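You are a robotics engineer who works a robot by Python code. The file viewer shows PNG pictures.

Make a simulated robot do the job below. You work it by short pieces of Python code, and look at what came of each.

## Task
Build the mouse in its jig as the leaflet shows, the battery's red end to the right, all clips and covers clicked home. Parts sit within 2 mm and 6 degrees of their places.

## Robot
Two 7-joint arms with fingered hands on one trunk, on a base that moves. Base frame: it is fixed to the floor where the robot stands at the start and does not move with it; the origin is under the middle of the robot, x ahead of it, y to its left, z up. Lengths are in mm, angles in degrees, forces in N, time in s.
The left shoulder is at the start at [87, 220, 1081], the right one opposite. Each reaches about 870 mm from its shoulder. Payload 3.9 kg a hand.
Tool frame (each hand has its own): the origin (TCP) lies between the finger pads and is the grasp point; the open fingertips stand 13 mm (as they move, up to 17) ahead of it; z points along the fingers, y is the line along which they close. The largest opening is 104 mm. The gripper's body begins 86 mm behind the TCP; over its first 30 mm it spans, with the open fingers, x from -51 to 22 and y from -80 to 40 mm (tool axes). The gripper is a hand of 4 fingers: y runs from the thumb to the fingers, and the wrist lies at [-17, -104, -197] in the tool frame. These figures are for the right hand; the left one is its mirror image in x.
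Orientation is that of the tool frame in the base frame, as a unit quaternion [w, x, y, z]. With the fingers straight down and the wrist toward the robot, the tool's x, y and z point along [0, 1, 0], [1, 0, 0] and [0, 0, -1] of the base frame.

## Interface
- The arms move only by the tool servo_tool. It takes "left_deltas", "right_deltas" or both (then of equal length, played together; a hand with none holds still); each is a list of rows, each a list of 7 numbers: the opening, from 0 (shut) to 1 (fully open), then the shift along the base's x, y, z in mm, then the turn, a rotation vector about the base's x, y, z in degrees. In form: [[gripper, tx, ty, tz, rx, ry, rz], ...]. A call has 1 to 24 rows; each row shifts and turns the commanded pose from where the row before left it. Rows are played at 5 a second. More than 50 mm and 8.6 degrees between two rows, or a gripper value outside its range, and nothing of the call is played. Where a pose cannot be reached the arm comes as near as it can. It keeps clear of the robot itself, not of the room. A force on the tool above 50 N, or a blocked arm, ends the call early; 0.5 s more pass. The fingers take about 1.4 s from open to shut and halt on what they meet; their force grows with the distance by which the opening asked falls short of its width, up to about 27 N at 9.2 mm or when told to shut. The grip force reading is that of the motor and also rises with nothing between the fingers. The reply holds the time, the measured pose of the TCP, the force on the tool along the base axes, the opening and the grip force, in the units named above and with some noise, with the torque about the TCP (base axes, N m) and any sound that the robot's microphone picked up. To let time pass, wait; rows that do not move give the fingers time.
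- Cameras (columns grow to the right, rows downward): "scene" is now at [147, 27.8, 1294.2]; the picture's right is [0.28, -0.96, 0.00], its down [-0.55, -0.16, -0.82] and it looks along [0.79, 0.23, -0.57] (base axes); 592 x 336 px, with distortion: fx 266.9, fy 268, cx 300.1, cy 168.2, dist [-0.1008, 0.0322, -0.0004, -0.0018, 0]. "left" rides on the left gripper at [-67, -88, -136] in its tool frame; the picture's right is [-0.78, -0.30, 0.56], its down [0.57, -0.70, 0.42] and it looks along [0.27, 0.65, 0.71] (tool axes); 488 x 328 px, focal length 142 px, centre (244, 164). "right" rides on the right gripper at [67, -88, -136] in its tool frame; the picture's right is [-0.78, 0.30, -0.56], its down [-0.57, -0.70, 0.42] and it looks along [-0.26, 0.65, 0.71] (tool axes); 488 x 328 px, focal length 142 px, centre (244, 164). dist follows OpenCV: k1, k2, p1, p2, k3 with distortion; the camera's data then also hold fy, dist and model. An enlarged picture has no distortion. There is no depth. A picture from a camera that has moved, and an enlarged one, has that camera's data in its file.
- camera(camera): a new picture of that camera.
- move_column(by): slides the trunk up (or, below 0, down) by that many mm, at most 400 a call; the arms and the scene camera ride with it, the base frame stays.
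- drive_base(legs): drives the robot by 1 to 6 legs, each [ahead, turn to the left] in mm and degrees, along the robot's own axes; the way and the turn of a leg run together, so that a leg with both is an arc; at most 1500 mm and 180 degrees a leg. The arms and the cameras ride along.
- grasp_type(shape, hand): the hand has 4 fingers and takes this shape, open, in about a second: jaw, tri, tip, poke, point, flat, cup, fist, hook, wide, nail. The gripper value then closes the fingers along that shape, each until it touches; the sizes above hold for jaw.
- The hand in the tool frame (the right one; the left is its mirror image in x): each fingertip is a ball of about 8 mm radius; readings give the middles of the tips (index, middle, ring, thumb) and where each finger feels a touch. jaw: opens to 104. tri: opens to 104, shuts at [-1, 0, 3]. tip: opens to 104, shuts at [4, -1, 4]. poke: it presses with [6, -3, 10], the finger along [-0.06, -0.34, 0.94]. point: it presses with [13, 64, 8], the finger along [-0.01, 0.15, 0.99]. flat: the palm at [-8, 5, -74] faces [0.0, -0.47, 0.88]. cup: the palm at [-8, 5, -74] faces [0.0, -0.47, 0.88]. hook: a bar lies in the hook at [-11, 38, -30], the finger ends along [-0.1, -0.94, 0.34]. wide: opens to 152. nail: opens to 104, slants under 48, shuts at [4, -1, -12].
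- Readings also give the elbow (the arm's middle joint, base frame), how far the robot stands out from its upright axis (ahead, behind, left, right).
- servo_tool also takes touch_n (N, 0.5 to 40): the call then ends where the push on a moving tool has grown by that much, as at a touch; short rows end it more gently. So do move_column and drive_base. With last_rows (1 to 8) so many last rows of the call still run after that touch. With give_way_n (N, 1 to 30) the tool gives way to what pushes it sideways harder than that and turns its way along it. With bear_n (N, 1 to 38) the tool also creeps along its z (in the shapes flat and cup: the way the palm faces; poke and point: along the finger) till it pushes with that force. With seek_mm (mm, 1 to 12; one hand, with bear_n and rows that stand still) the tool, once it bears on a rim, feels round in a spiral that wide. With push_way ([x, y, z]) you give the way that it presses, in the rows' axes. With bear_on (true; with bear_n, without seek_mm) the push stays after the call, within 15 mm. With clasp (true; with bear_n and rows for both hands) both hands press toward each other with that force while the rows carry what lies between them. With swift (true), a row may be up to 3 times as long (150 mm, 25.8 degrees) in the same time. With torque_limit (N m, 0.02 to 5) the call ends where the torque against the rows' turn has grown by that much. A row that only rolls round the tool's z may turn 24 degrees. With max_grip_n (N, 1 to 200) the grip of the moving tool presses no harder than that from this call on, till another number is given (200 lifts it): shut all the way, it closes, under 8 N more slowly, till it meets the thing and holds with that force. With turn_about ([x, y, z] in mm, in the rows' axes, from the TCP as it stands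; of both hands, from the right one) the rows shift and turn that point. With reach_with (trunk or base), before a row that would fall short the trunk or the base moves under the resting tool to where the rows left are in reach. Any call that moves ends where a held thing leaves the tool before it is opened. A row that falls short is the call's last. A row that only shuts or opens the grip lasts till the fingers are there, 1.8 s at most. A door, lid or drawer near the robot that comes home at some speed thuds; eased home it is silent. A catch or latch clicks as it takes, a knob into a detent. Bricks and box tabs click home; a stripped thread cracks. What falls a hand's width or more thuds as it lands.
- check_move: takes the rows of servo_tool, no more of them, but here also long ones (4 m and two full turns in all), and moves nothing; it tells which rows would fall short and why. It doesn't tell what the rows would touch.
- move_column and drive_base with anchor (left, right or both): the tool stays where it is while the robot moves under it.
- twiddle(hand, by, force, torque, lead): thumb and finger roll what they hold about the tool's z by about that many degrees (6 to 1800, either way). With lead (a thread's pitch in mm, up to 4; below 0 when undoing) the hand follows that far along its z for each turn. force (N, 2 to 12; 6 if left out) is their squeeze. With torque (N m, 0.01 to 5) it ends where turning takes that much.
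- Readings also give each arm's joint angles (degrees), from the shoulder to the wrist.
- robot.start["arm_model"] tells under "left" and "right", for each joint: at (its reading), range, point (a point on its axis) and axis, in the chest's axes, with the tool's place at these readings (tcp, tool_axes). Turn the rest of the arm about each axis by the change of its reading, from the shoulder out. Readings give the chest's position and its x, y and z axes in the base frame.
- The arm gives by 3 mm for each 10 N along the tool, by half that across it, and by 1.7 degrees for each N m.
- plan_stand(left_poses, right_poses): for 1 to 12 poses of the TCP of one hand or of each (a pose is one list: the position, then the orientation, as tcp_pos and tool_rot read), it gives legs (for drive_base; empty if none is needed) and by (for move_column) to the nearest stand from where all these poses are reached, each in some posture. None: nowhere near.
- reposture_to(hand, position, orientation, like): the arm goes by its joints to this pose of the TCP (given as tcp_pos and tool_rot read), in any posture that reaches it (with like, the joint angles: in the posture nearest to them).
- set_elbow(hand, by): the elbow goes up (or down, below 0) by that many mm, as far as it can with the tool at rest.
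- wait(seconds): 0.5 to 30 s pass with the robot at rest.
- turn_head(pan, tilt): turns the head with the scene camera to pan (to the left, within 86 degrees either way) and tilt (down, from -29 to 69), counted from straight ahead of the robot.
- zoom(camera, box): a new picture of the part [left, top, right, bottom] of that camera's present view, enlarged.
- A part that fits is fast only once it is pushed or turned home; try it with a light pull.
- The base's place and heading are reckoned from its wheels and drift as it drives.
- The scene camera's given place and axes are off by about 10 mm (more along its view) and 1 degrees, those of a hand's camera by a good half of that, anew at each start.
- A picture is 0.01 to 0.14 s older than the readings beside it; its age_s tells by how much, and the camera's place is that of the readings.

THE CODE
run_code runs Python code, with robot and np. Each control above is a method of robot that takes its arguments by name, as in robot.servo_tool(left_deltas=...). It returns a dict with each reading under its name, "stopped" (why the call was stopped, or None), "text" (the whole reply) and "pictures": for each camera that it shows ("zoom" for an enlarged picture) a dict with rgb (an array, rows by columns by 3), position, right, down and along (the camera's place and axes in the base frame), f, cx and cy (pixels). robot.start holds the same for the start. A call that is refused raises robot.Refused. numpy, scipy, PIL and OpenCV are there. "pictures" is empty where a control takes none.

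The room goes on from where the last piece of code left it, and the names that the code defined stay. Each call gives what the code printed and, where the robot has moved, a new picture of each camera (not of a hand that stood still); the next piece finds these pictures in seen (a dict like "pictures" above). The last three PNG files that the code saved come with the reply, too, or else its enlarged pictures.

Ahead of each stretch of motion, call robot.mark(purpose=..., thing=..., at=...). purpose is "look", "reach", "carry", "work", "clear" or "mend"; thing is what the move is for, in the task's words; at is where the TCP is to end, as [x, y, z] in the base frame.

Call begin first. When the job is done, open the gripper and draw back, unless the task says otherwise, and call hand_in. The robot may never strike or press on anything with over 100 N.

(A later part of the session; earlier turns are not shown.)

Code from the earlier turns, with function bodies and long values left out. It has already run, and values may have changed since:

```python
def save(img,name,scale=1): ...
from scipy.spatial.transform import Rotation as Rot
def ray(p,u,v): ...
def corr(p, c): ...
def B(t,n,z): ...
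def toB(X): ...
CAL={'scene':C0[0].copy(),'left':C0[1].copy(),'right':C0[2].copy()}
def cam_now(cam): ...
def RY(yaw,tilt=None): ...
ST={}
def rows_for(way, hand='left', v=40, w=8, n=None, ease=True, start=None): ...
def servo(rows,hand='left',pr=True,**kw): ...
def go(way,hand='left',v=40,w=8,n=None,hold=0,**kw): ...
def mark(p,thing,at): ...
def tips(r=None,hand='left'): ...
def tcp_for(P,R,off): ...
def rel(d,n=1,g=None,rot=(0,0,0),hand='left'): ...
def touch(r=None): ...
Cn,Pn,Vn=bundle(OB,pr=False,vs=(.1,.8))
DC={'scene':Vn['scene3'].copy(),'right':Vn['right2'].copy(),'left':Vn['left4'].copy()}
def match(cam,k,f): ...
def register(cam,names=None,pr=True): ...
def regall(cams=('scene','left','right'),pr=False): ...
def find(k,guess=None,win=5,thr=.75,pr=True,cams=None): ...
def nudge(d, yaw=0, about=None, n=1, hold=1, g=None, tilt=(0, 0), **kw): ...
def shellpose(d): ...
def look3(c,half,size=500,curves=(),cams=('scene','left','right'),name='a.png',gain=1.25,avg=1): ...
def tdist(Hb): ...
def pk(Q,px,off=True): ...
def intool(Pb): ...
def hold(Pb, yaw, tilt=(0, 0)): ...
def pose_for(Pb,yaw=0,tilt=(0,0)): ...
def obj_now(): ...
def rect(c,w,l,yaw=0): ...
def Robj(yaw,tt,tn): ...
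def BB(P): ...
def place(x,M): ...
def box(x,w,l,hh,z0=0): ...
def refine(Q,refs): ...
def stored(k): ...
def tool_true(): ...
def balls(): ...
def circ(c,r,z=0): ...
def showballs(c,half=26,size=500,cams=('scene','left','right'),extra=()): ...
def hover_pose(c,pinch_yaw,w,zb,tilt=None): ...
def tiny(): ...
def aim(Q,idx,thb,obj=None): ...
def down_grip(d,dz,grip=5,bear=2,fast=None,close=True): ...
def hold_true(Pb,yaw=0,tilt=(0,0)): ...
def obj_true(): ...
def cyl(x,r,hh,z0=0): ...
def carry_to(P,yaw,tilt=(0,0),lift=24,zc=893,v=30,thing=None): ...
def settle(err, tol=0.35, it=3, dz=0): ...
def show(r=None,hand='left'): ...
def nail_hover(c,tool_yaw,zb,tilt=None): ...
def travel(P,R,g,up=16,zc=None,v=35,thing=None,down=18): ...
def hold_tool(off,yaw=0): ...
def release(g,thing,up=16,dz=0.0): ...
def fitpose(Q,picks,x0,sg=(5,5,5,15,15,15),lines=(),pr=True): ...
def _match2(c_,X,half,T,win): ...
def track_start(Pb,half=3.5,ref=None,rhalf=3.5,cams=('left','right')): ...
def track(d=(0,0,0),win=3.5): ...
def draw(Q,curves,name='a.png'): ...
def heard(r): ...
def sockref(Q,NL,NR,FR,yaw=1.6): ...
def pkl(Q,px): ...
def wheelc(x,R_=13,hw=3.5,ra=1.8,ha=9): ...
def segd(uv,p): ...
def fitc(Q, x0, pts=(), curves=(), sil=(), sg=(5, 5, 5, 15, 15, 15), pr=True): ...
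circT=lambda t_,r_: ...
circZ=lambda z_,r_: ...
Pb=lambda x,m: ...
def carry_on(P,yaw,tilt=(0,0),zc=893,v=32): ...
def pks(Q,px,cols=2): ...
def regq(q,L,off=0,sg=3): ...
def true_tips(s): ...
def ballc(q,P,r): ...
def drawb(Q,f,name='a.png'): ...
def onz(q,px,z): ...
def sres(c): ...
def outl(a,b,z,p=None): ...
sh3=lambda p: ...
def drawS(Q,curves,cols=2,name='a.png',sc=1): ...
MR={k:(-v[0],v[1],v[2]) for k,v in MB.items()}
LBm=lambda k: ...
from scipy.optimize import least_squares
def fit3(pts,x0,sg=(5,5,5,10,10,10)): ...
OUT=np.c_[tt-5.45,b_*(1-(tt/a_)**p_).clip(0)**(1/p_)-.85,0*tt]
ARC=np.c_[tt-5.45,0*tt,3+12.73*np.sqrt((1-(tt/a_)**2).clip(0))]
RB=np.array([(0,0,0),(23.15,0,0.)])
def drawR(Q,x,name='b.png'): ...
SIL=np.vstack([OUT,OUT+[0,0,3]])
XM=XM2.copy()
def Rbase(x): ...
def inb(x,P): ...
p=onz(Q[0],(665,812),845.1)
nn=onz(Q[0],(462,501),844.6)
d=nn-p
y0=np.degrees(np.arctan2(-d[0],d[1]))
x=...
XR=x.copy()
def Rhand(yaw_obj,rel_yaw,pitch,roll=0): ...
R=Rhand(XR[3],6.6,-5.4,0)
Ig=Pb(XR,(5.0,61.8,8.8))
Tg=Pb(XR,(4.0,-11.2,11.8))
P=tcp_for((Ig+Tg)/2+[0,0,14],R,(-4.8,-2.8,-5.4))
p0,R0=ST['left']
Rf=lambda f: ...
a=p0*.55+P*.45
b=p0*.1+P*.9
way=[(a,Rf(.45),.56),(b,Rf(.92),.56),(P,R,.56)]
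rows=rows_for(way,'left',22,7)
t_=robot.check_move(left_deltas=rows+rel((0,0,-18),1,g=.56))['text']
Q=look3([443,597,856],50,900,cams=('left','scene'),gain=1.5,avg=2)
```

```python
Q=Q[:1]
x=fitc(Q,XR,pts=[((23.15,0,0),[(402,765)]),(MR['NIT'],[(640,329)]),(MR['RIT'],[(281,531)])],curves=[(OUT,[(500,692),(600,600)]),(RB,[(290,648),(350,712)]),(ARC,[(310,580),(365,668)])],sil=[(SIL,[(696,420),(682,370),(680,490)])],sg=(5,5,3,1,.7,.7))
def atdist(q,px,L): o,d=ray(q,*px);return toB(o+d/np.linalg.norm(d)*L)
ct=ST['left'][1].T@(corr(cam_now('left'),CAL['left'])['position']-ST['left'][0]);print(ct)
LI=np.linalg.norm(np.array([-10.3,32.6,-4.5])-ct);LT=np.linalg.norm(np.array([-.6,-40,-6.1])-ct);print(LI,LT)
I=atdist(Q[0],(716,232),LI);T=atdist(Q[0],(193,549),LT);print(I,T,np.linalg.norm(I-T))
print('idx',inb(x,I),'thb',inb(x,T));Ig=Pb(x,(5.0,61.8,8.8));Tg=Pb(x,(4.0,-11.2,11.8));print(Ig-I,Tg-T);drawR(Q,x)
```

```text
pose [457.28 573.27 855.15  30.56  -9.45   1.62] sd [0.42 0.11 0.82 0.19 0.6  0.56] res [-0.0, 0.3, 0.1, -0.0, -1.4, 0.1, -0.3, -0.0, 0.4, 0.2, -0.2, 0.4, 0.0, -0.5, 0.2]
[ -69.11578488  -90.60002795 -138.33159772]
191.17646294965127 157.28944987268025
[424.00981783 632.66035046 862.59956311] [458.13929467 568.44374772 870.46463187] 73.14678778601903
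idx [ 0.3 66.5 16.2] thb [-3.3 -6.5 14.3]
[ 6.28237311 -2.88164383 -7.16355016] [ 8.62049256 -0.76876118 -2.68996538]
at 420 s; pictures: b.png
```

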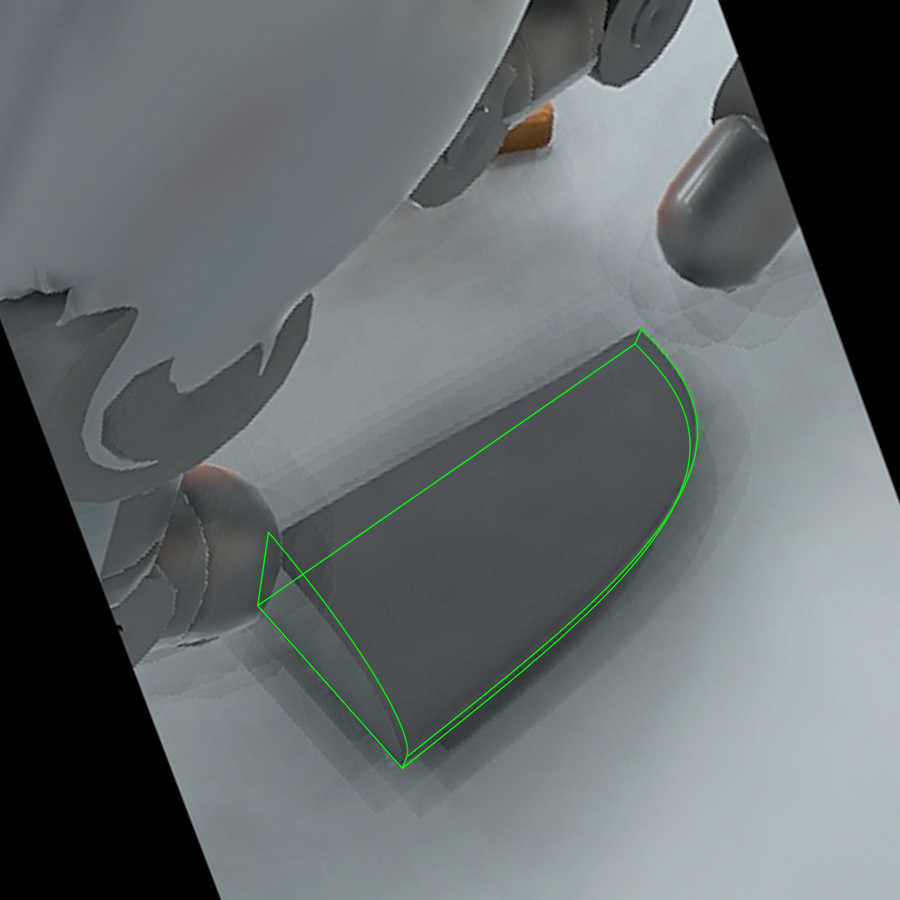

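```python
Q=look3([443,597,850],48,900,cams=('left',),gain=1.6,avg=3,name=None)
drawR(Q,XR,'a.png');print(DC['left'],CAL['left'],toB(Q[0]['position']))
QR=look3(Pb(XR,(10,0,6)),18,800,cams=('left',),gain=1.9,avg=3,name='b.png')
```

```text
[ 0.03750653 -0.01911856  0.03257762 -2.87239981 -2.6504815   0.86872603] [-0.28940796 -0.18629526 -0.19882924  1.02754194  1.55804919 -1.68134172] [ 537.66241694  577.01285932 1005.89954019]
at 420 s; pictures: a.png, b.png
```

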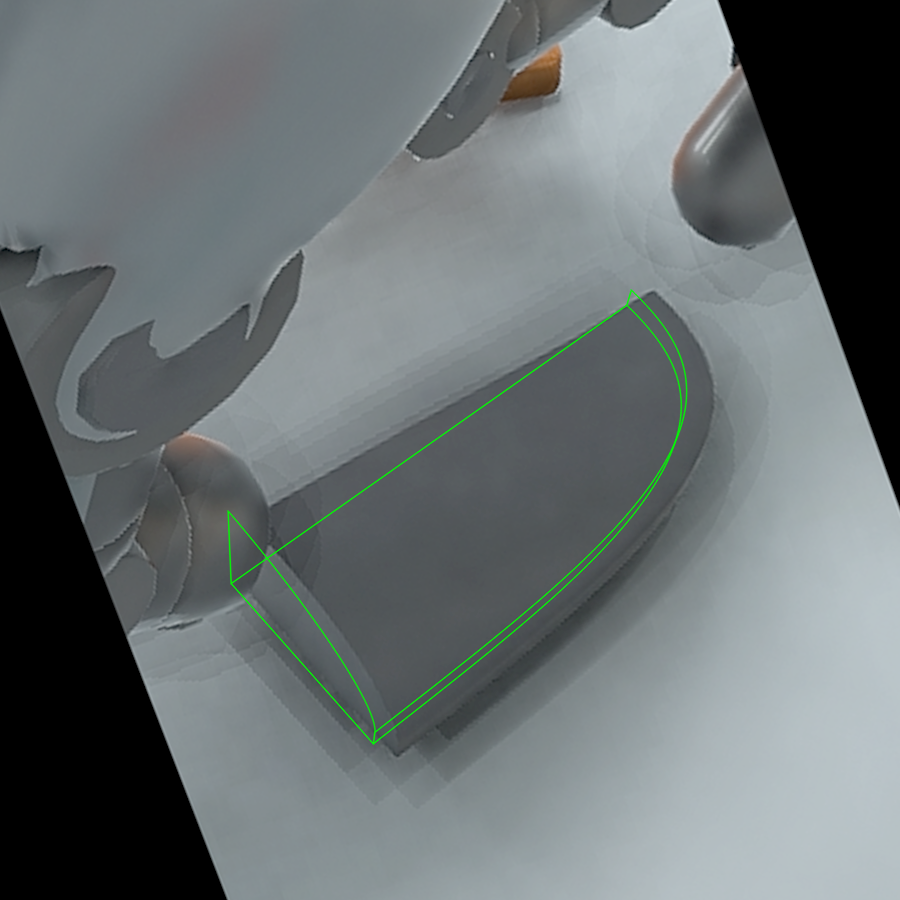

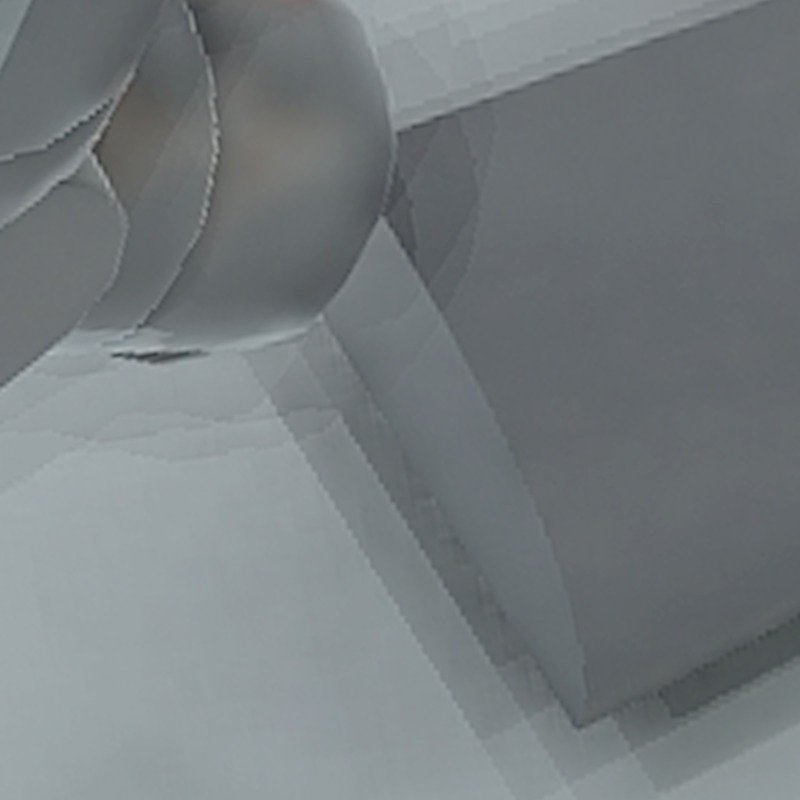

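```python
def fitR(Q,x0,rob,nit,out,rb,arc,sil,zs=1.5):
    return fitc(Q,x0,pts=[((23.15,0,0),[rob])]+([(MR['NIT'],[nit])] if nit else []),curves=[(OUT,out),(RB,rb),(ARC,arc)],sil=[(SIL,sil)],sg=(5,5,zs,1,.15,.15))
x=fitR(Q,XR,(399,756),(654,291),[(500,680),(600,594)],[(275,625),(340,698)],[(290,575),(350,660)],[(714,390),(700,340),(698,465)])
Q0=look3([443,597,856],50,900,cams=('left',),gain=1.5,avg=1,name=None)
I=atdist(Q0[0],(716,232),LI);T=atdist(Q0[0],(193,549),LT);print(I,T,np.linalg.norm(I-T))
print('idx',inb(x,I),'thb',inb(x,T));Ig=Pb(x,(5.0,61.8,8.8));Tg=Pb(x,(4.0,-11.2,11.8));print(Ig-I,Tg-T);drawR(Q,x)
save(Q0[0]['rgb'],'a.png')
```

```text
pose [455.52 573.47 849.11  30.    -4.83   1.31] sd [0.24 0.07 0.46 0.17 0.16 0.15] res [-0.1, 0.7, 0.2, 0.0, -0.0, -0.2, -0.0, 0.0, 0.0, 0.4, 0.1, -0.2, -0.1]
[424.00981783 632.66035046 862.59956311] [458.13929467 568.44374772 870.46463187] 73.14678778601903
idx [ 1.3 66.1 17.7] thb [-1.6 -7.  20.9]
[ 5.09503408 -2.59965356 -8.83209118] [ 6.71919324 -1.6587274  -9.15618738]
at 420 s; pictures: b.png, a.png
```

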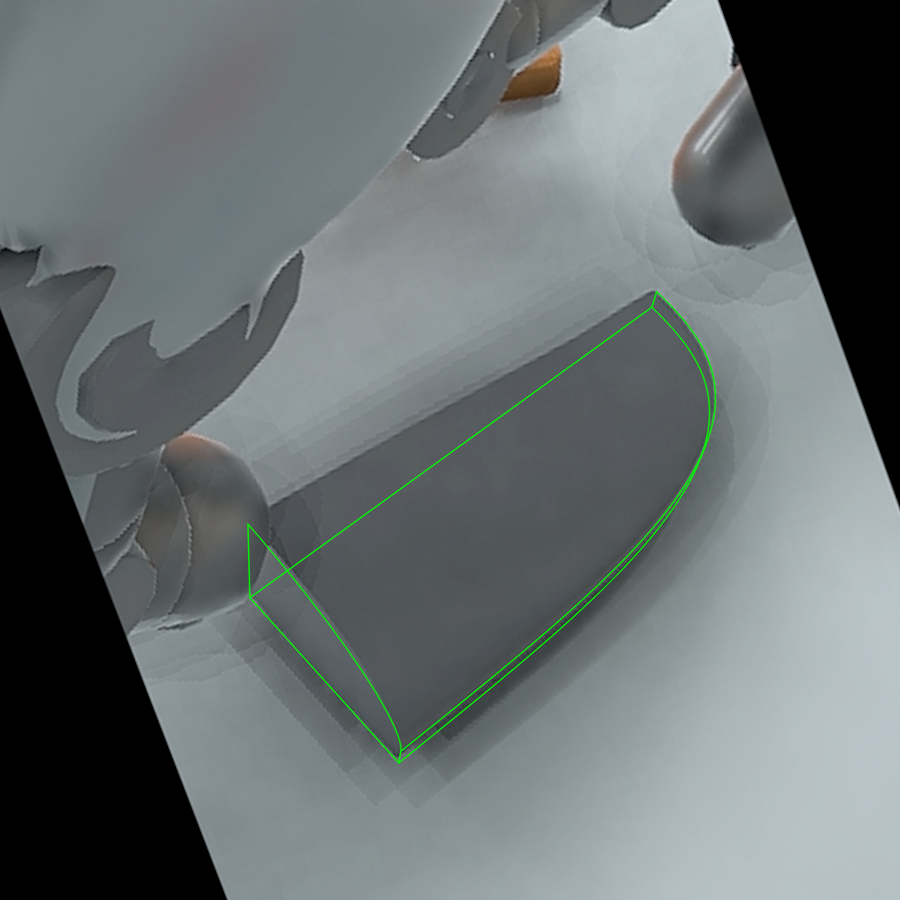

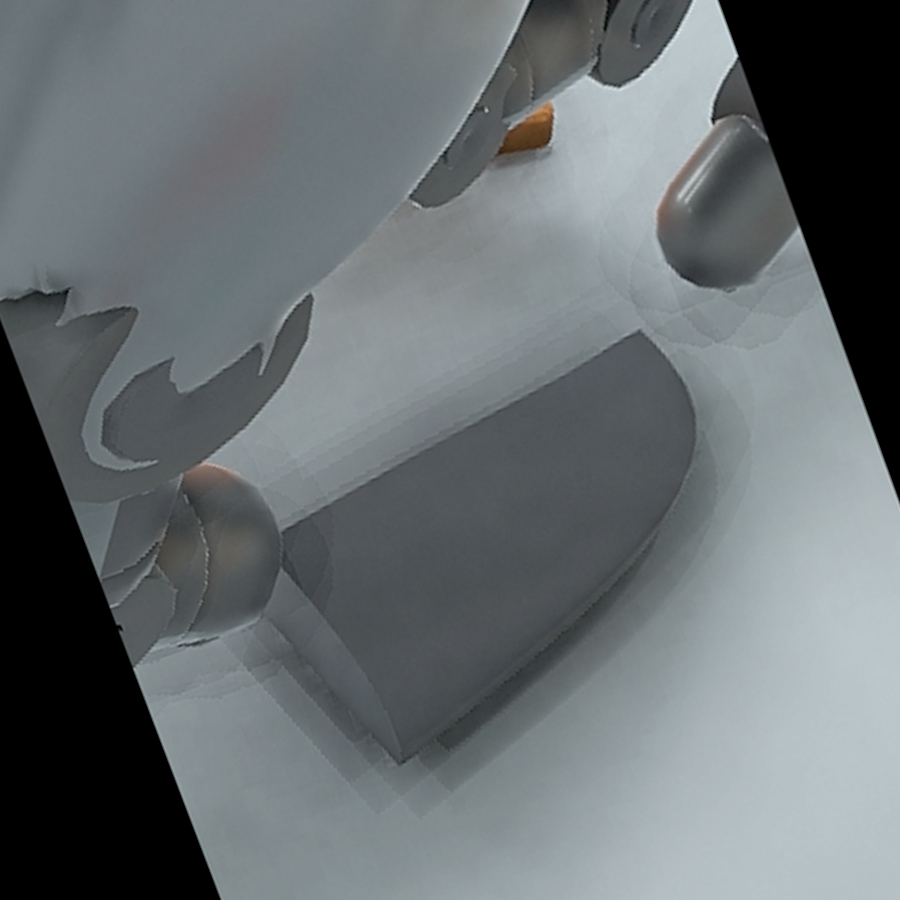

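```python
DC['left']=np.zeros(6)
Qa=look3([443,597,850],48,900,cams=('left',),gain=1.6,avg=3,name=None)
Qb=look3(toB(Pn['jNR']),14,450,cams=('left',),gain=1.3,avg=2,name=None);Qc=look3(toB(Pn['jNL']),14,450,cams=('left',),gain=1.3,avg=2,name=None)
save(np.hstack([Qa[0]['rgb'],np.vstack([Qb[0]['rgb'],Qc[0]['rgb']])]),'a.png')
```

```text
at 420 s; pictures: a.png
```

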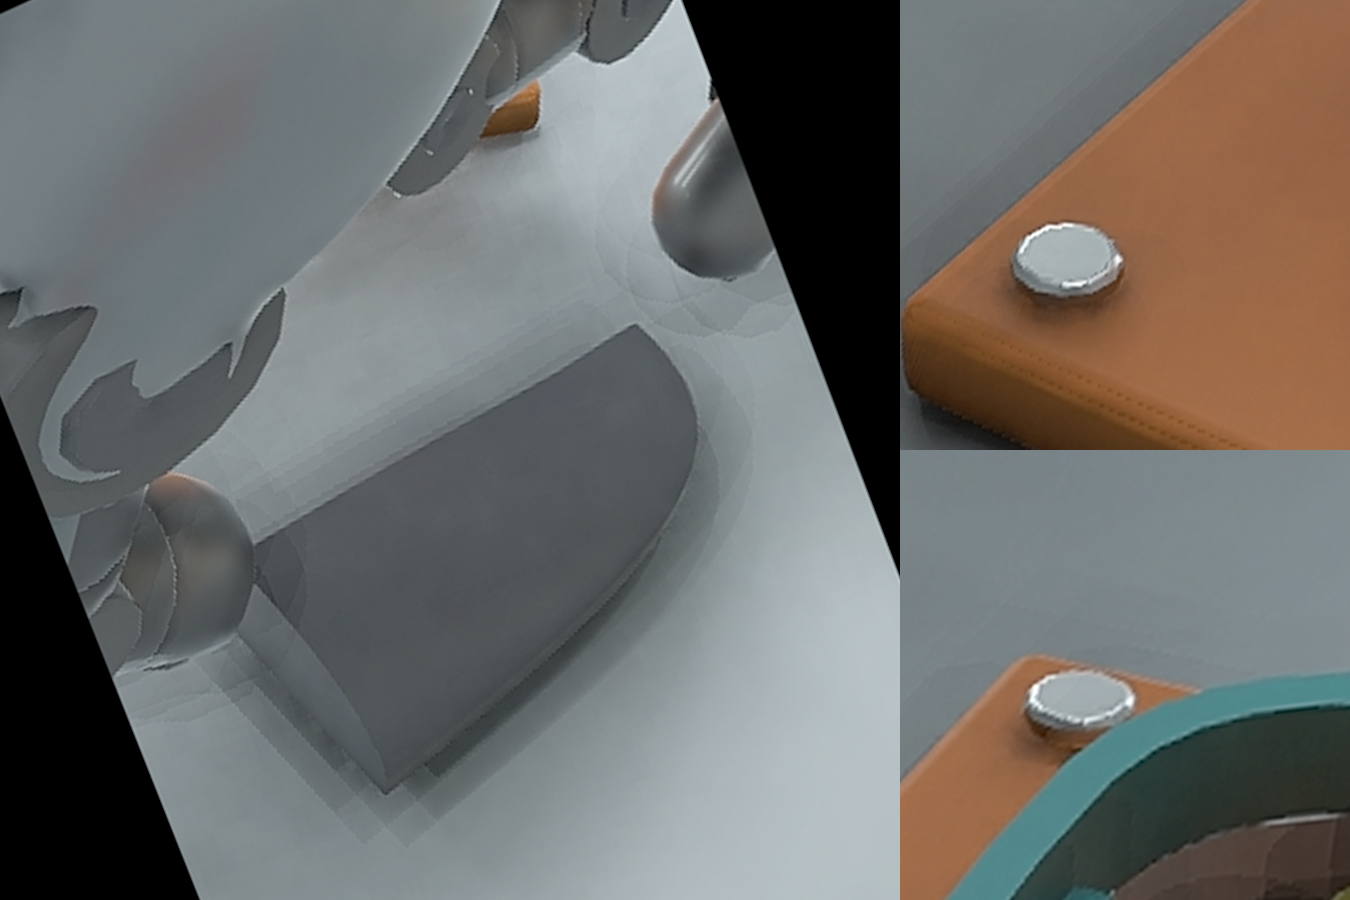

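```python
obs=[(Qb[0],(167,256),Pn['jNR'],.1),(Qc[0],(180,248),Pn['jNL'],.15),(Qa[0],(386,795),place(XR,(23.15,0,0)),.4),(Qa[0],(637,323),place(XR,MR['NIT']),.4)]
def res(s):
    e=[];Rr=Rot.from_rotvec(np.radians(s[3:]))
    for q,px,X,w in obs:
        o,d=ray(q,*px);d=Rr.apply(d/np.linalg.norm(d));v=X-(o+B(*s[:3]));e+=list((v-d*(v@d))/w)
    return np.r_[e,s[:3]/5,s[3:]/.15]
s=least_squares(res,np.zeros(6));print(s.x.round(2),s.fun.round(1),np.sqrt(np.diag(np.linalg.inv(s.jac.T@s.jac))).round(2))
sh=s.x[:3];Rr=Rot.from_rotvec(np.radians(s.x[3:]))
def tipat(px,L): o,d=ray(Qa[0],*px);return toB(o+Rr.apply(d/np.linalg.norm(d))*L)+sh
I=tipat((713,218),LI);T=tipat((163,567),LT);print(I,T,np.linalg.norm(I-T))
print('idx',inb(XR,I),'thb',inb(XR,T));Ig=Pb(XR,(5.0,61.8,8.8));Tg=Pb(XR,(4.0,-11.2,11.8));print(Ig-I,Tg-T)
```

```text
[-5.85  0.29 -1.02 -0.02 -0.05 -0.02] [-0.1 -0.1  0.1  0.2  0.1 -0.2 -0.4  0.4  0.2  0.3  0.1 -0.  -1.2  0.1 -0.2 -0.2 -0.3 -0.1] [0.37 0.53 0.52 0.12 0.11 0.08]
[421.05308757 630.42589314 859.56083564] [455.4386983  566.75124412 867.39457344] 72.7887257879045
idx [ 1.7 64.9 18.9] thb [-0.2 -7.8 22. ]
[  4.22599914  -1.94492878 -10.03868149] [  5.1524669   -1.77262784 -10.15821807]
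at 420 s; pictures: none, as the robot has not moved
```

```python
r=servo(rel((4.7,-1.9,-2.5),2)+rel((0,0,-3),1)+rel((0,0,0),1));tips();touch()
def mono():
    global Qa,Qb,Qc
    DC['left']=np.zeros(6)
    Qa=look3([443,597,850],48,900,cams=('left',),gain=1.6,avg=3,name=None)
    Qb=look3(toB(Pn['jNR']),14,450,cams=('left',),gain=1.3,avg=2,name=None);Qc=look3(toB(Pn['jNL']),14,450,cams=('left',),gain=1.3,avg=2,name=None)
    save(np.hstack([Qa[0]['rgb'],np.vstack([Qb[0]['rgb'],Qc[0]['rgb']])]),'a.png')
mono()
```

```text
t421.1 tcp [441.7 593.  854.9] yaw 36.2 tilt [ 2.6 -4.3] F [-0.5 -0.1 -0.2] w 58.2 g 0.0 cz 1268.1  
tool idx [-10.1  35.4  -4.8] thb [  0.9 -36.8  -6. ] | idx [428.8 627.8 856.5] thb [462.4 563.3 864.1] mid [445.62 595.54 860.31] pinch yaw 27.5
[]
at 421 s; pictures: scene, left, a.png
```

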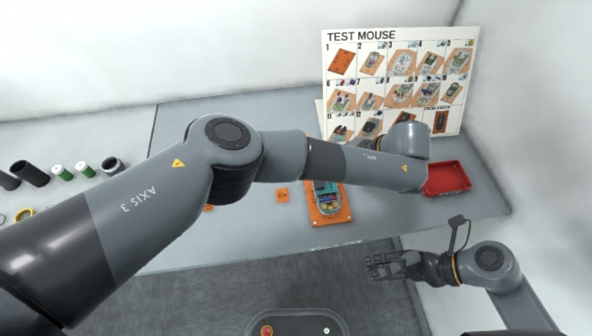

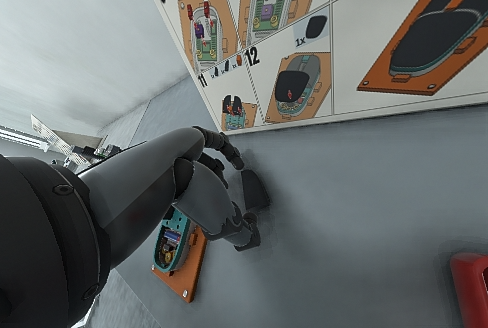

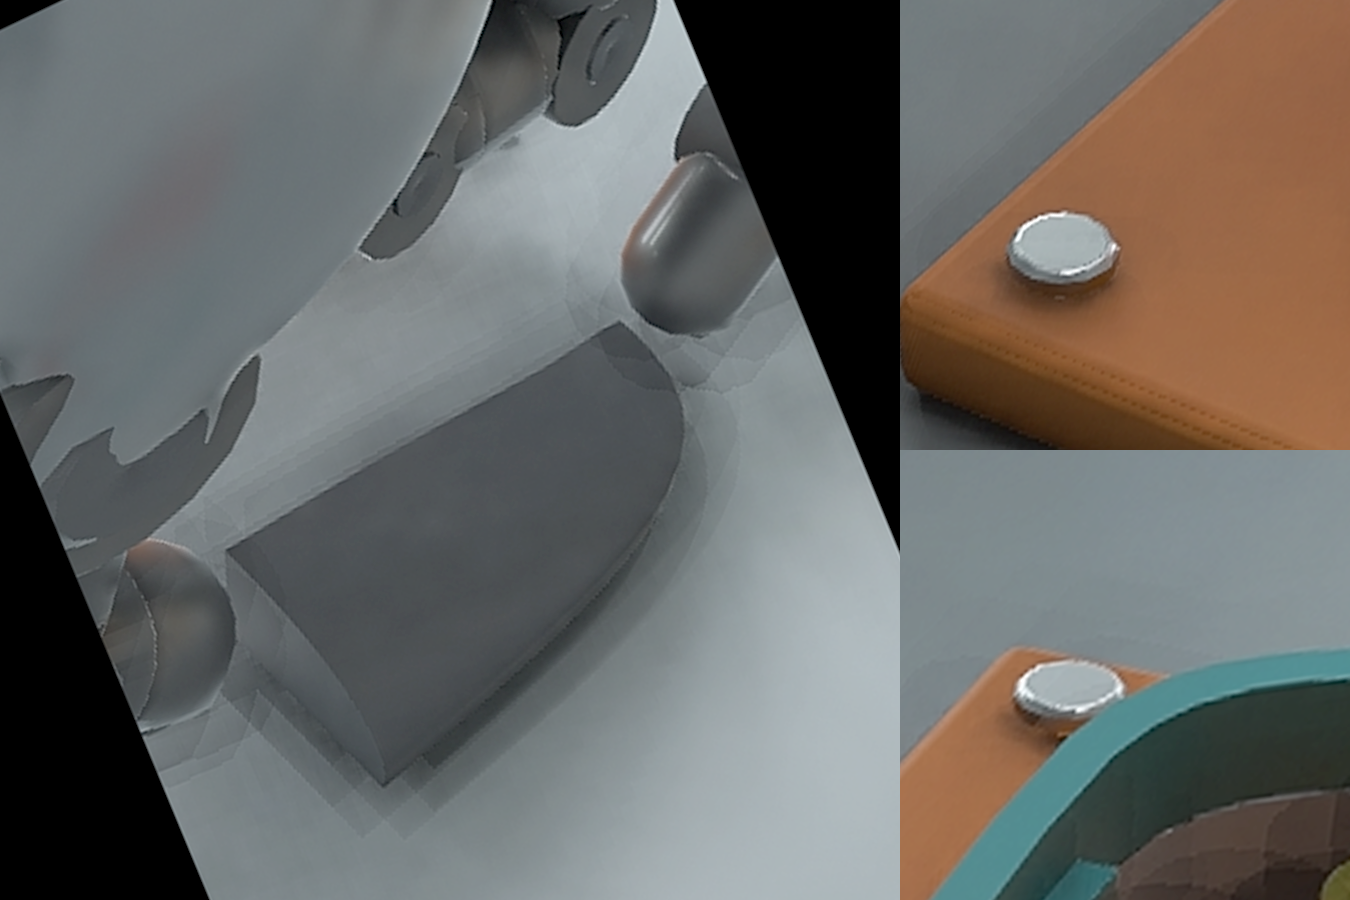

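```python
def solve_mono(pb,pc,pts,ipx,tpx):
    obs=[(Qb[0],pb,Pn['jNR'],.1),(Qc[0],pc,Pn['jNL'],.15)]+[(Qa[0],px,place(XR,m_),.5) for m_,px in pts]
    def res(s):
        e=[];Rr=Rot.from_rotvec(np.radians(s[3:]))
        for q,px,X,w in obs:
            o,d=ray(q,*px);d=Rr.apply(d/np.linalg.norm(d));v=X-(o+B(*s[:3]));e+=list((v-d*(v@d))/w)
        return np.r_[e,s[:3]/5,s[3:]/.15]
    s=least_squares(res,np.zeros(6));print(s.x.round(2),s.fun.round(1))
    Rr=Rot.from_rotvec(np.radians(s.x[3:]))
    def tipat(px,L): o,d=ray(Qa[0],*px);return toB(o+Rr.apply(d/np.linalg.norm(d))*L)+s.x[:3]
    I=tipat(ipx,LI);T=tipat(tpx,LT);print(I,T,np.linalg.norm(I-T))
    print('idx',inb(XR,I),'thb',inb(XR,T));Ig=Pb(XR,(5.0,61.8,8.8));Tg=Pb(XR,(4.0,-11.2,11.8));print(Ig-I,Tg-T)
solve_mono((163,244),(169,238),[((23.15,0,0),(384,788)),(MR['NIT'],(620,320)),(MR['RIT'],(226,550))],(683,273),(143,632))
```

```text
[-4.91  1.13 -0.78 -0.03 -0.08 -0.08] [-0.2 -0.4  0.1  0.4  0.5 -0.2 -0.6  0.4  0.3  0.4  0.  -0.1 -0.2  0.4  0.3 -1.   0.2 -0.2 -0.2 -0.5 -0.5]
[425.7360063  628.11703981 855.2147464 ] [460.15809722 564.21051382 862.85073745] 72.98789465321335
idx [ 4.9 60.9 14.4] thb [  2.9 -12.   17.3]
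[-0.45691959  0.36392455 -5.69259225] [ 0.43306798  0.76810245 -5.61438209]
at 421 s; pictures: none, as the robot has not moved
```

```python
r=servo(rel((-0.1,1.3,-2),1)+rel((0,0,-2),1)+rel((0,0,-5),5),touch_n=2.5);tips();touch();mono()
QN=look3(Pb(XR,(5,60,4))+[4,0,1],13,700,cams=('left',),name='b.png',avg=3,gain=1.9)
```

```text
t423.4 tcp [439.2 595.4 847.1] yaw 36.2 tilt [ 2.6 -4.3] F [-0.5  1.   1.2] w 58.1 g 0.0 cz 1268.1 STOP stopped in row 7 (left hand): the force on the tool changed by as much as w 
tool idx [-10.1  35.4  -4.8] thb [  0.9 -36.8  -6. ] | idx [426.3 630.2 848.7] thb [459.9 565.8 856.3] mid [443.11 598.   852.51] pinch yaw 27.5
['left_touch: [[-14.7, 33.4, 4.2], -, -, -]']
at 423 s; pictures: scene, left, a.png, b.png
```

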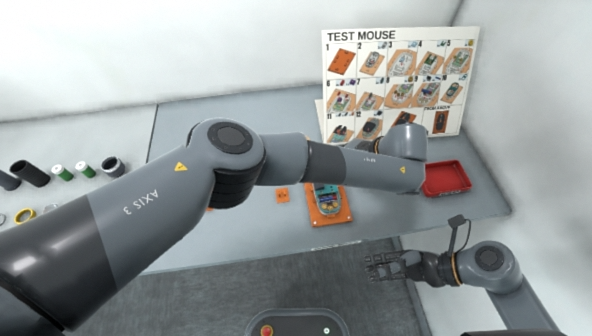

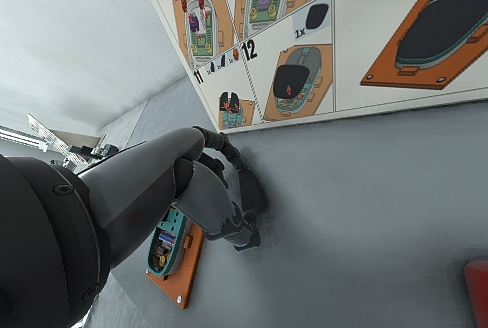

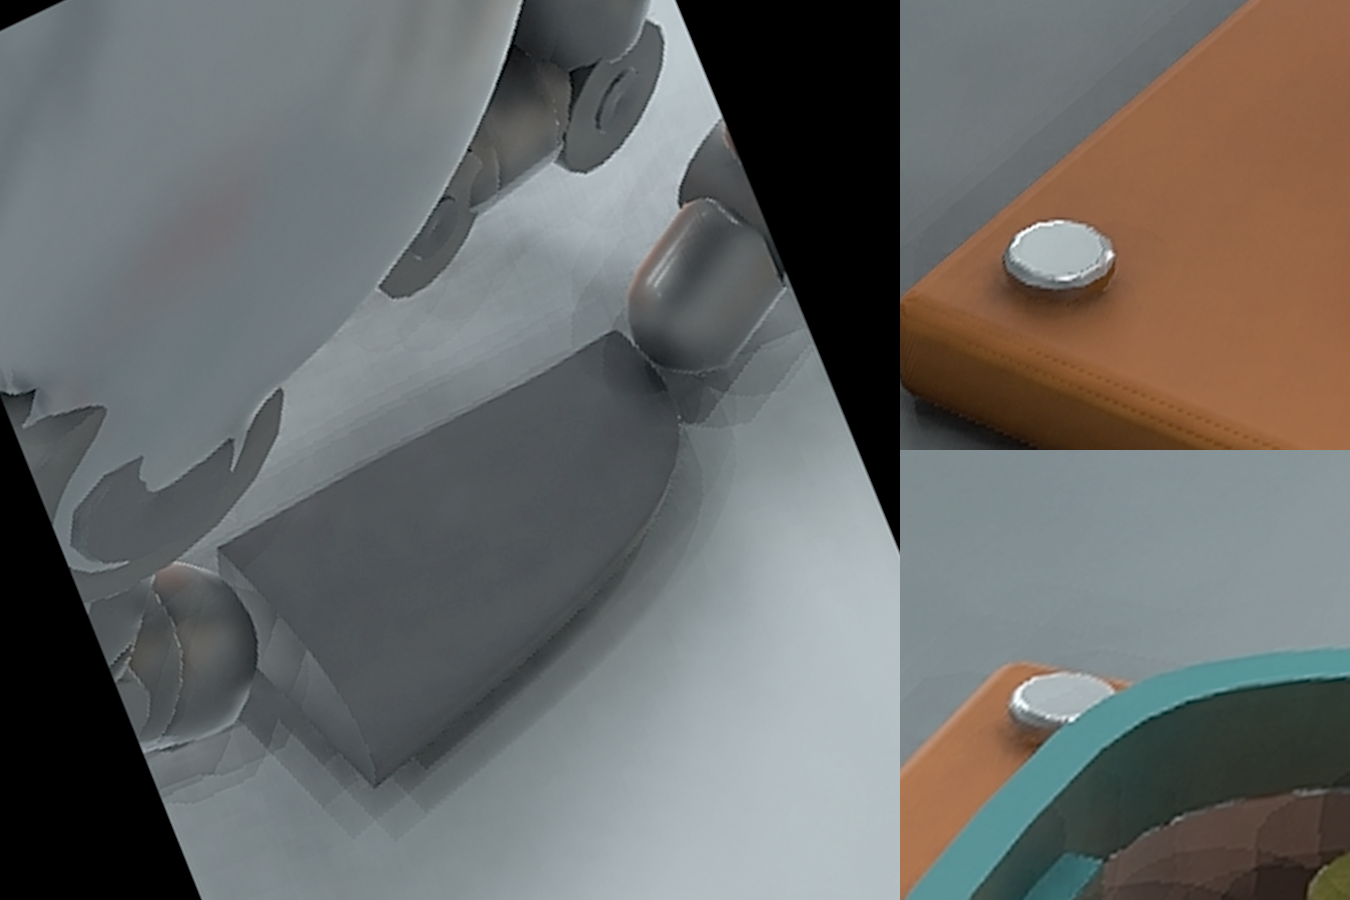

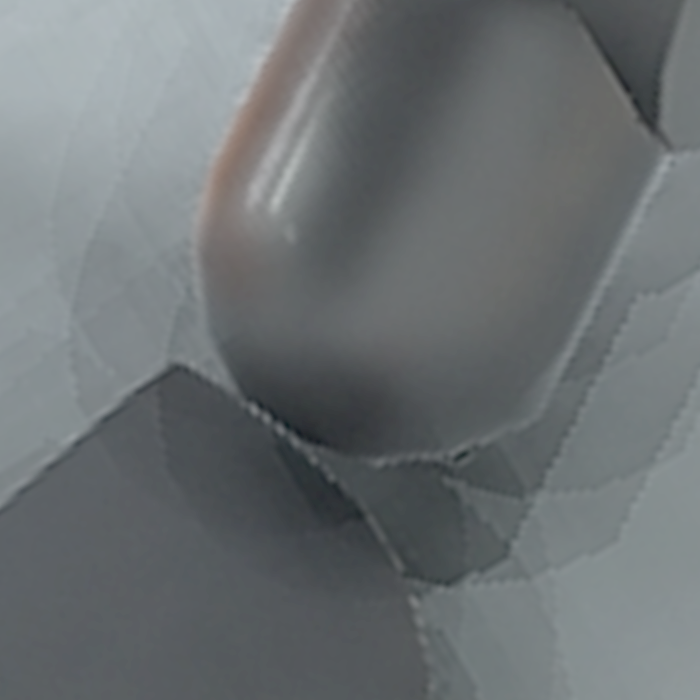

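```python
solve_mono((159,252),(164,249),[((23.15,0,0),(374,787)),(MR['NIT'],(615,329)),(MR['RIT'],(217,548))],(690,310),(165,655))
```

```text
[-4.45  1.7   0.38 -0.05 -0.06 -0.09] [-0.2 -0.2  0.2  0.3  0.3 -0.3 -0.5 -0.   0.1  0.4  0.  -0.1 -0.   0.3  0.2 -0.9  0.3  0.1 -0.3 -0.4 -0.6]
[424.19871975 631.045428   847.83970411] [458.96118788 566.2442381  855.01522622] 73.88580053339211
idx [ 5.4 64.7  7.3] thb [ 3.3 -9.2  9.7]
[ 1.08036695 -2.56446364  1.68245004] [ 1.62997732 -1.26562182  2.22112914]
at 423 s; pictures: none, as the robot has not moved
```

```python
rows=rel((-.5,-.3,-1.3),1,g=.525)+rel((-.4,-.2,-1.3),1,g=.50)+rel((0,0,-1.3),1,g=.475)+rel((0,0,0),3,g=0.0)
r=servo(rows,max_grip_n=7);tips();touch();mono()
QN=look3(Pb(XR,(5,60,4))+[4,0,1],13,700,cams=('left',),name='b.png',avg=3,gain=1.9)
```

```text
t424.9 tcp [439.6 595.5 845.2] yaw 36.2 tilt [ 2.5 -4. ] F [0.8 1.1 5.5] w 56.3 g 7.0 cz 1268.1  
tool idx [-9.4 32.9 -5.8] thb [  0.1 -35.3  -8.2] | idx [427.6 628.  848.2] thb [459.9 567.7 856.2] mid [443.73 597.81 852.25] pinch yaw 28.2
['left_mean force: [0.9, 0.32, 5.19]', 'left_touch: [[-8.4, 31.9, 1.4], -, -, [-1.1, -27.8, -8.5]]']
at 425 s; pictures: scene, a.png, b.png
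```

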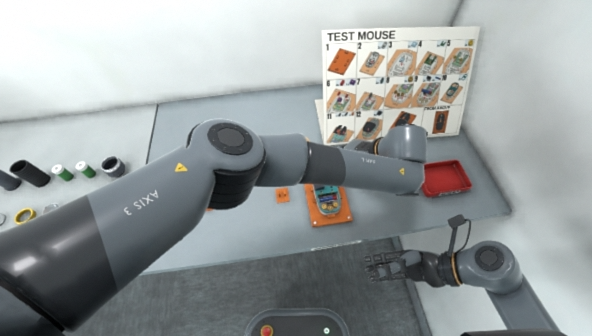

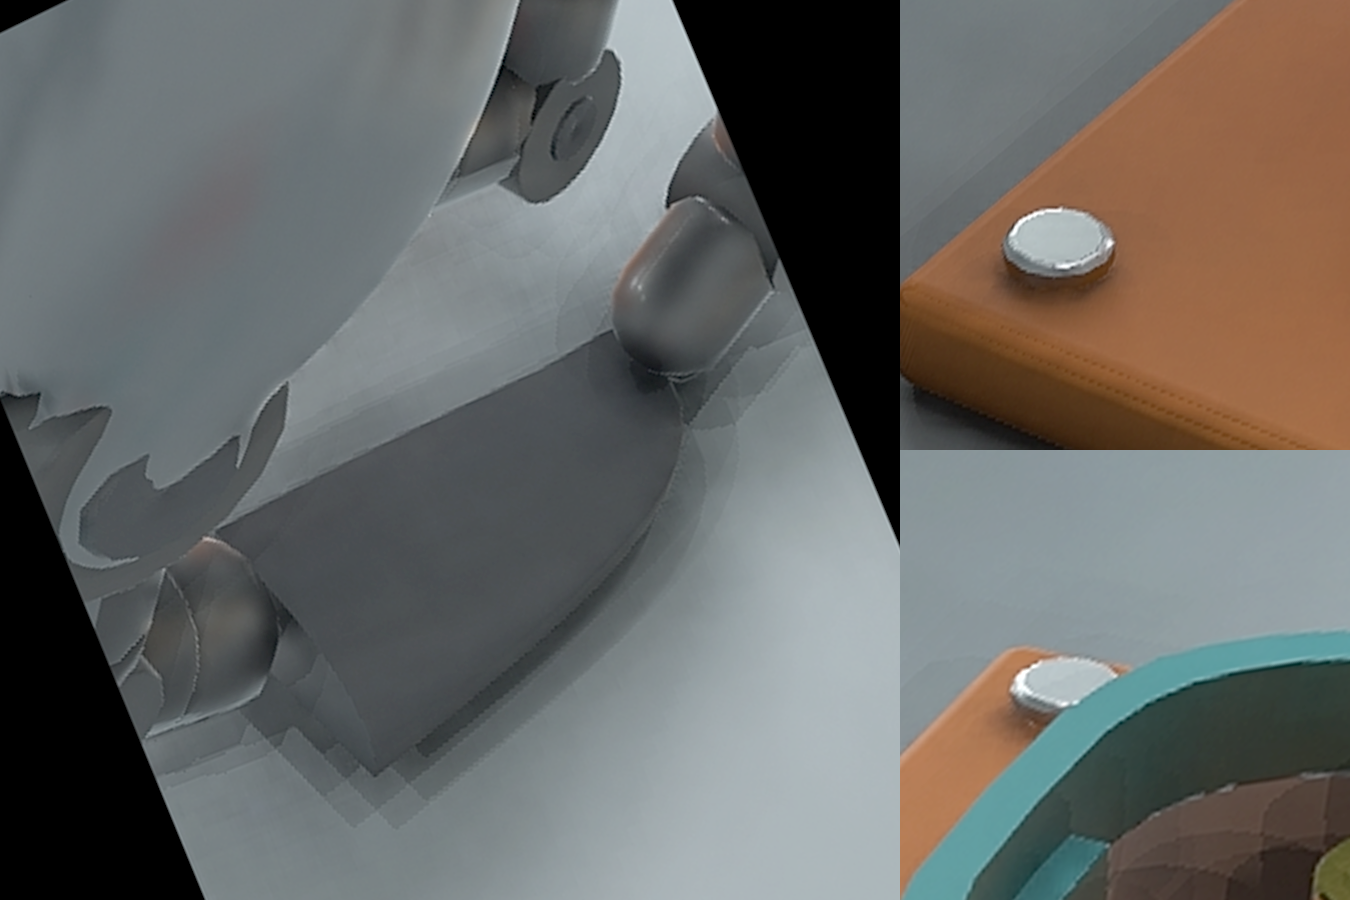

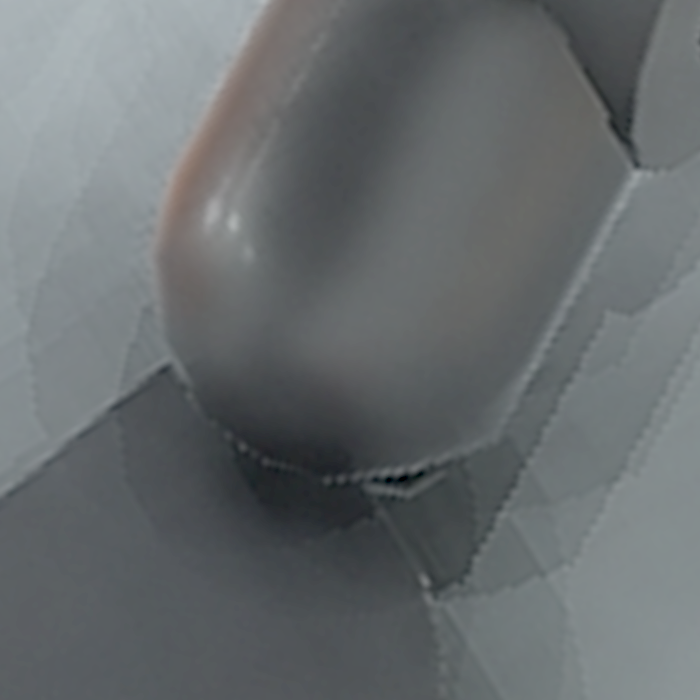

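```python
r=servo(rel((0,0,10),3)+rel((0,0,0),3));tips();touch();mono()
QN=look3(Pb(XR,(5,60,4))+[4,0,7],13,700,cams=('left',),name='b.png',avg=3,gain=1.9)
```

```text
t426.2 tcp [439.8 594.9 855. ] yaw 36.1 tilt [ 2.5 -4.4] F [-1.3 -0.9  0. ] w 56.0 g 6.4 cz 1268.1  
tool idx [-9.4 32.9 -5.8] thb [  0.2 -34.1  -8.4] | idx [427.9 627.4 857.8] thb [459.3 568.  866.4] mid [443.6  597.7  862.08] pinch yaw 27.9
['left_mean force: [0.18, 0.07, 0.11]', 'left_touch: [[-5.7, 32.0, 2.4], -, -, [-0.6, -26.6, -8.1]]']
at 426 s; pictures: scene, left, a.png, b.png
```

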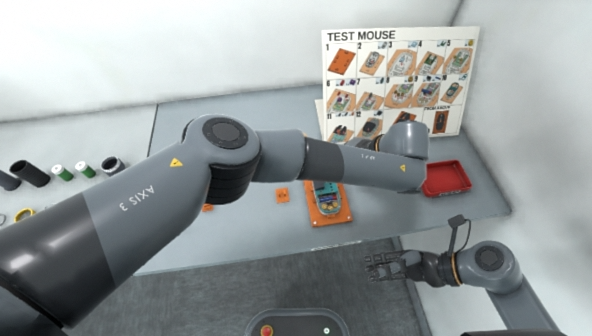

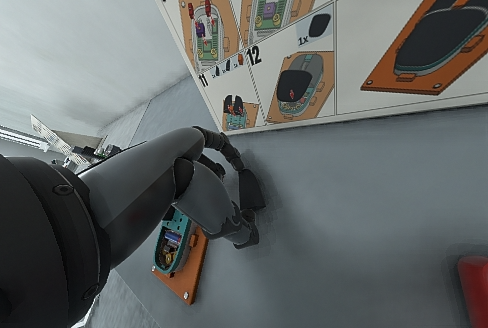

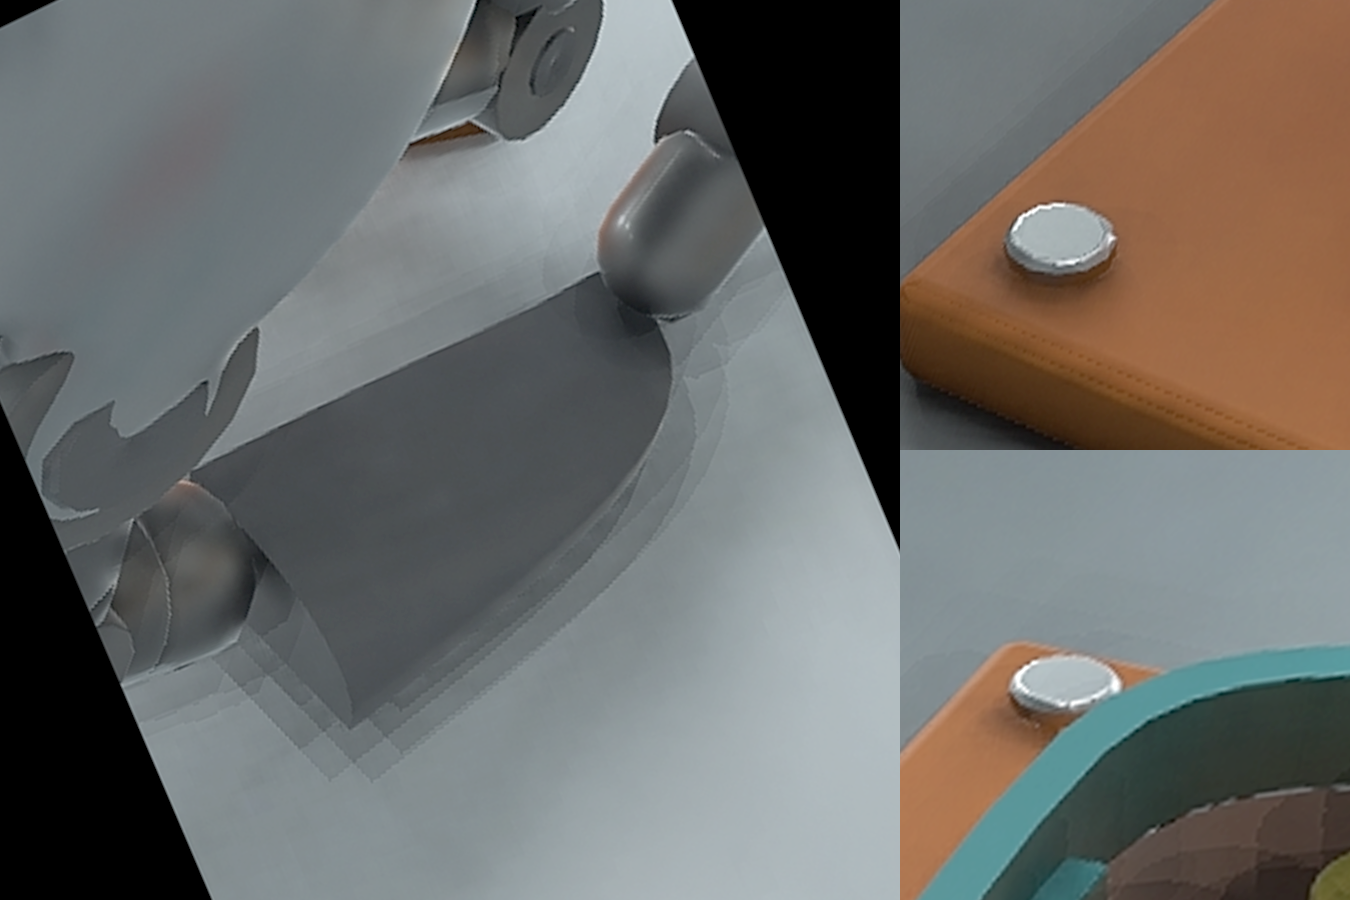

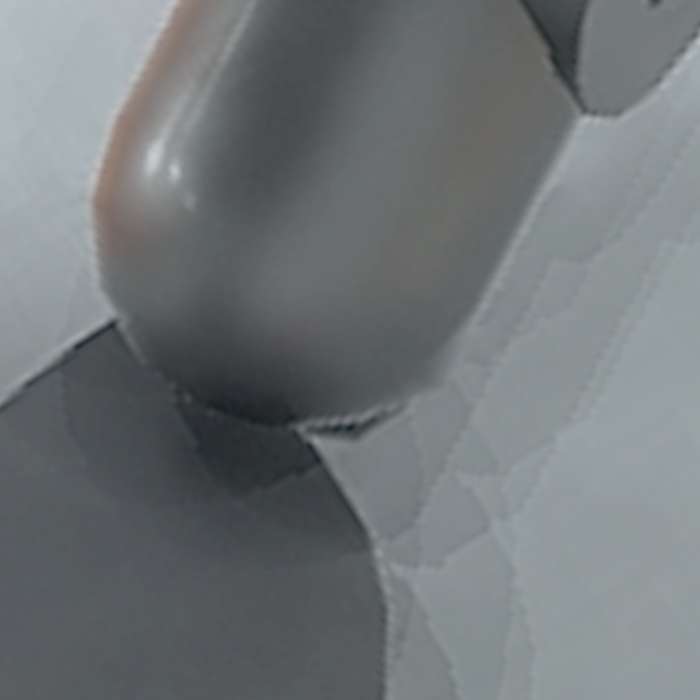

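```python
obs=[(Qb[0],(160,235),Pn['jNR']),(Qc[0],(165,232),Pn['jNL'])]
def res(s):
    e=[]
    for q,px,X in obs:
        o,d=ray(q,*px);d=d/np.linalg.norm(d);v=X-(o+B(*s));e+=list((v-d*(v@d))/.15)
    return np.r_[e,(s-[-4.5,1.2,0.5])/1.0]
s=least_squares(res,np.zeros(3)).x;print(s)
Qa[0]['position']=Qa[0]['position']+B(*s)
x=fitc(Qa,XR+[0,0,10,0,-2,-1],pts=[((23.15,0,0),[(352,730)]),(MR['RIT'],[(189,472)]),(MR['NIT'],[(600,270)])],curves=[(OUT,[(450,655),(560,560)]),(RB,[(260,628),(310,684)]),(ARC,[(250,535),(310,622)])],sil=[(SIL,[(672,375),(663,330),(657,430)])],sg=(5,5,.5,3,3,3))
drawR(Qa,x);print(Pb(x,MR['NIB']),Pb(x,MR['ROB']))
```

```text
[-4.05798002  2.19069213 -0.9952229 ]
pose [450.46 570.46 855.78  28.99  -6.25  -1.88] sd [0.34 0.08 0.5  0.23 0.43 0.63] res [0.1, -0.1, 0.2, 0.1, 0.8, -0.0, -0.2, -0.2, -0.4, -0.0, -0.3, 0.2, -0.1, -0.2, 0.1]
[421.96703837 621.70947162 849.22611991] [470.67227062 581.62925126 855.22497714]
at 426 s; pictures: b.png
```

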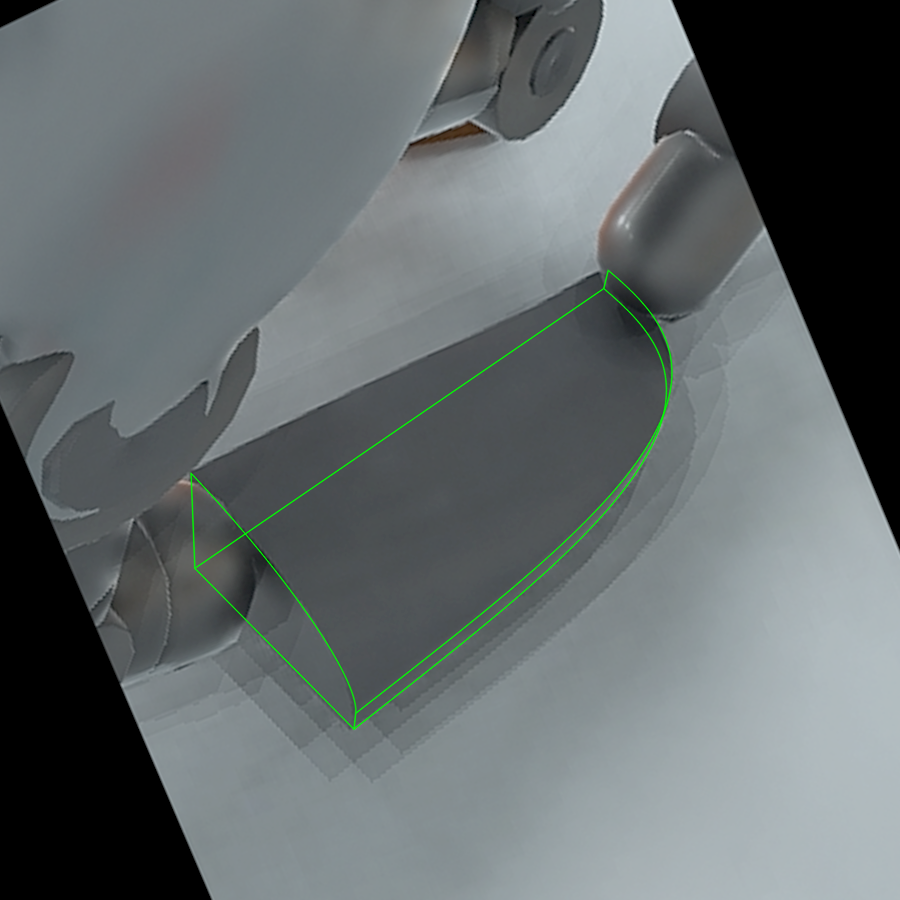

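```python
hold(x[:3],x[3],(x[4],x[5]));SR=Pb(XM,(5.6,.85,0))
p1,R1=pose_for(SR+[0.3,0,13],XM[3]);p0,R0=ST['left']
Rf=lambda f:Rot.from_rotvec(Rot.from_matrix(R1@R0.T).as_rotvec()*f).as_matrix()@R0
mark('carry','right button',p1)
a=p0*.93+p1*.07;a[2]=p0[2]+18;b=p0*.6+p1*.4;b[2]=p1[2]+5;c=p0*.15+p1*.85;c[2]=p1[2]+5
r=go([(a,Rf(.1),None),(b,Rf(.5),None),(c,Rf(.95),None),(p1,R1,None)],v=16,w=6,hold=1);tips();touch()
regall(('right',));register('left',['jFL','jFR','jNL','jNR','tNR','tFR'])
Q=look3(SR+[8,26,10],48,900,cams=('left','right'),gain=1.5,avg=2)
```

```text
t428.4 tcp [345.4 565.9 882. ] yaw 7.7 tilt [1.5 1.2] F [ 0.5 -0.2  0.1] w 55.9 g 7.0 cz 1270.9  
tool idx [-9.4 32.9 -5.8] thb [  0.2 -34.1  -8.4] | idx [350.2 599.6 888.7] thb [349.6 531.9 889.8] mid [349.89 565.78 889.22] pinch yaw -0.5
['left_touch: [[-4.6, 32.8, 1.3], -, -, [-1.8, -28.0, -8.5]]']
left ['jFR', 'jNL', 'jNR'] max res 0.06 d [ 0.03  0.    0.04 -2.54 -0.2   1.5 ]
at 428 s; pictures: scene, left, a.png
```

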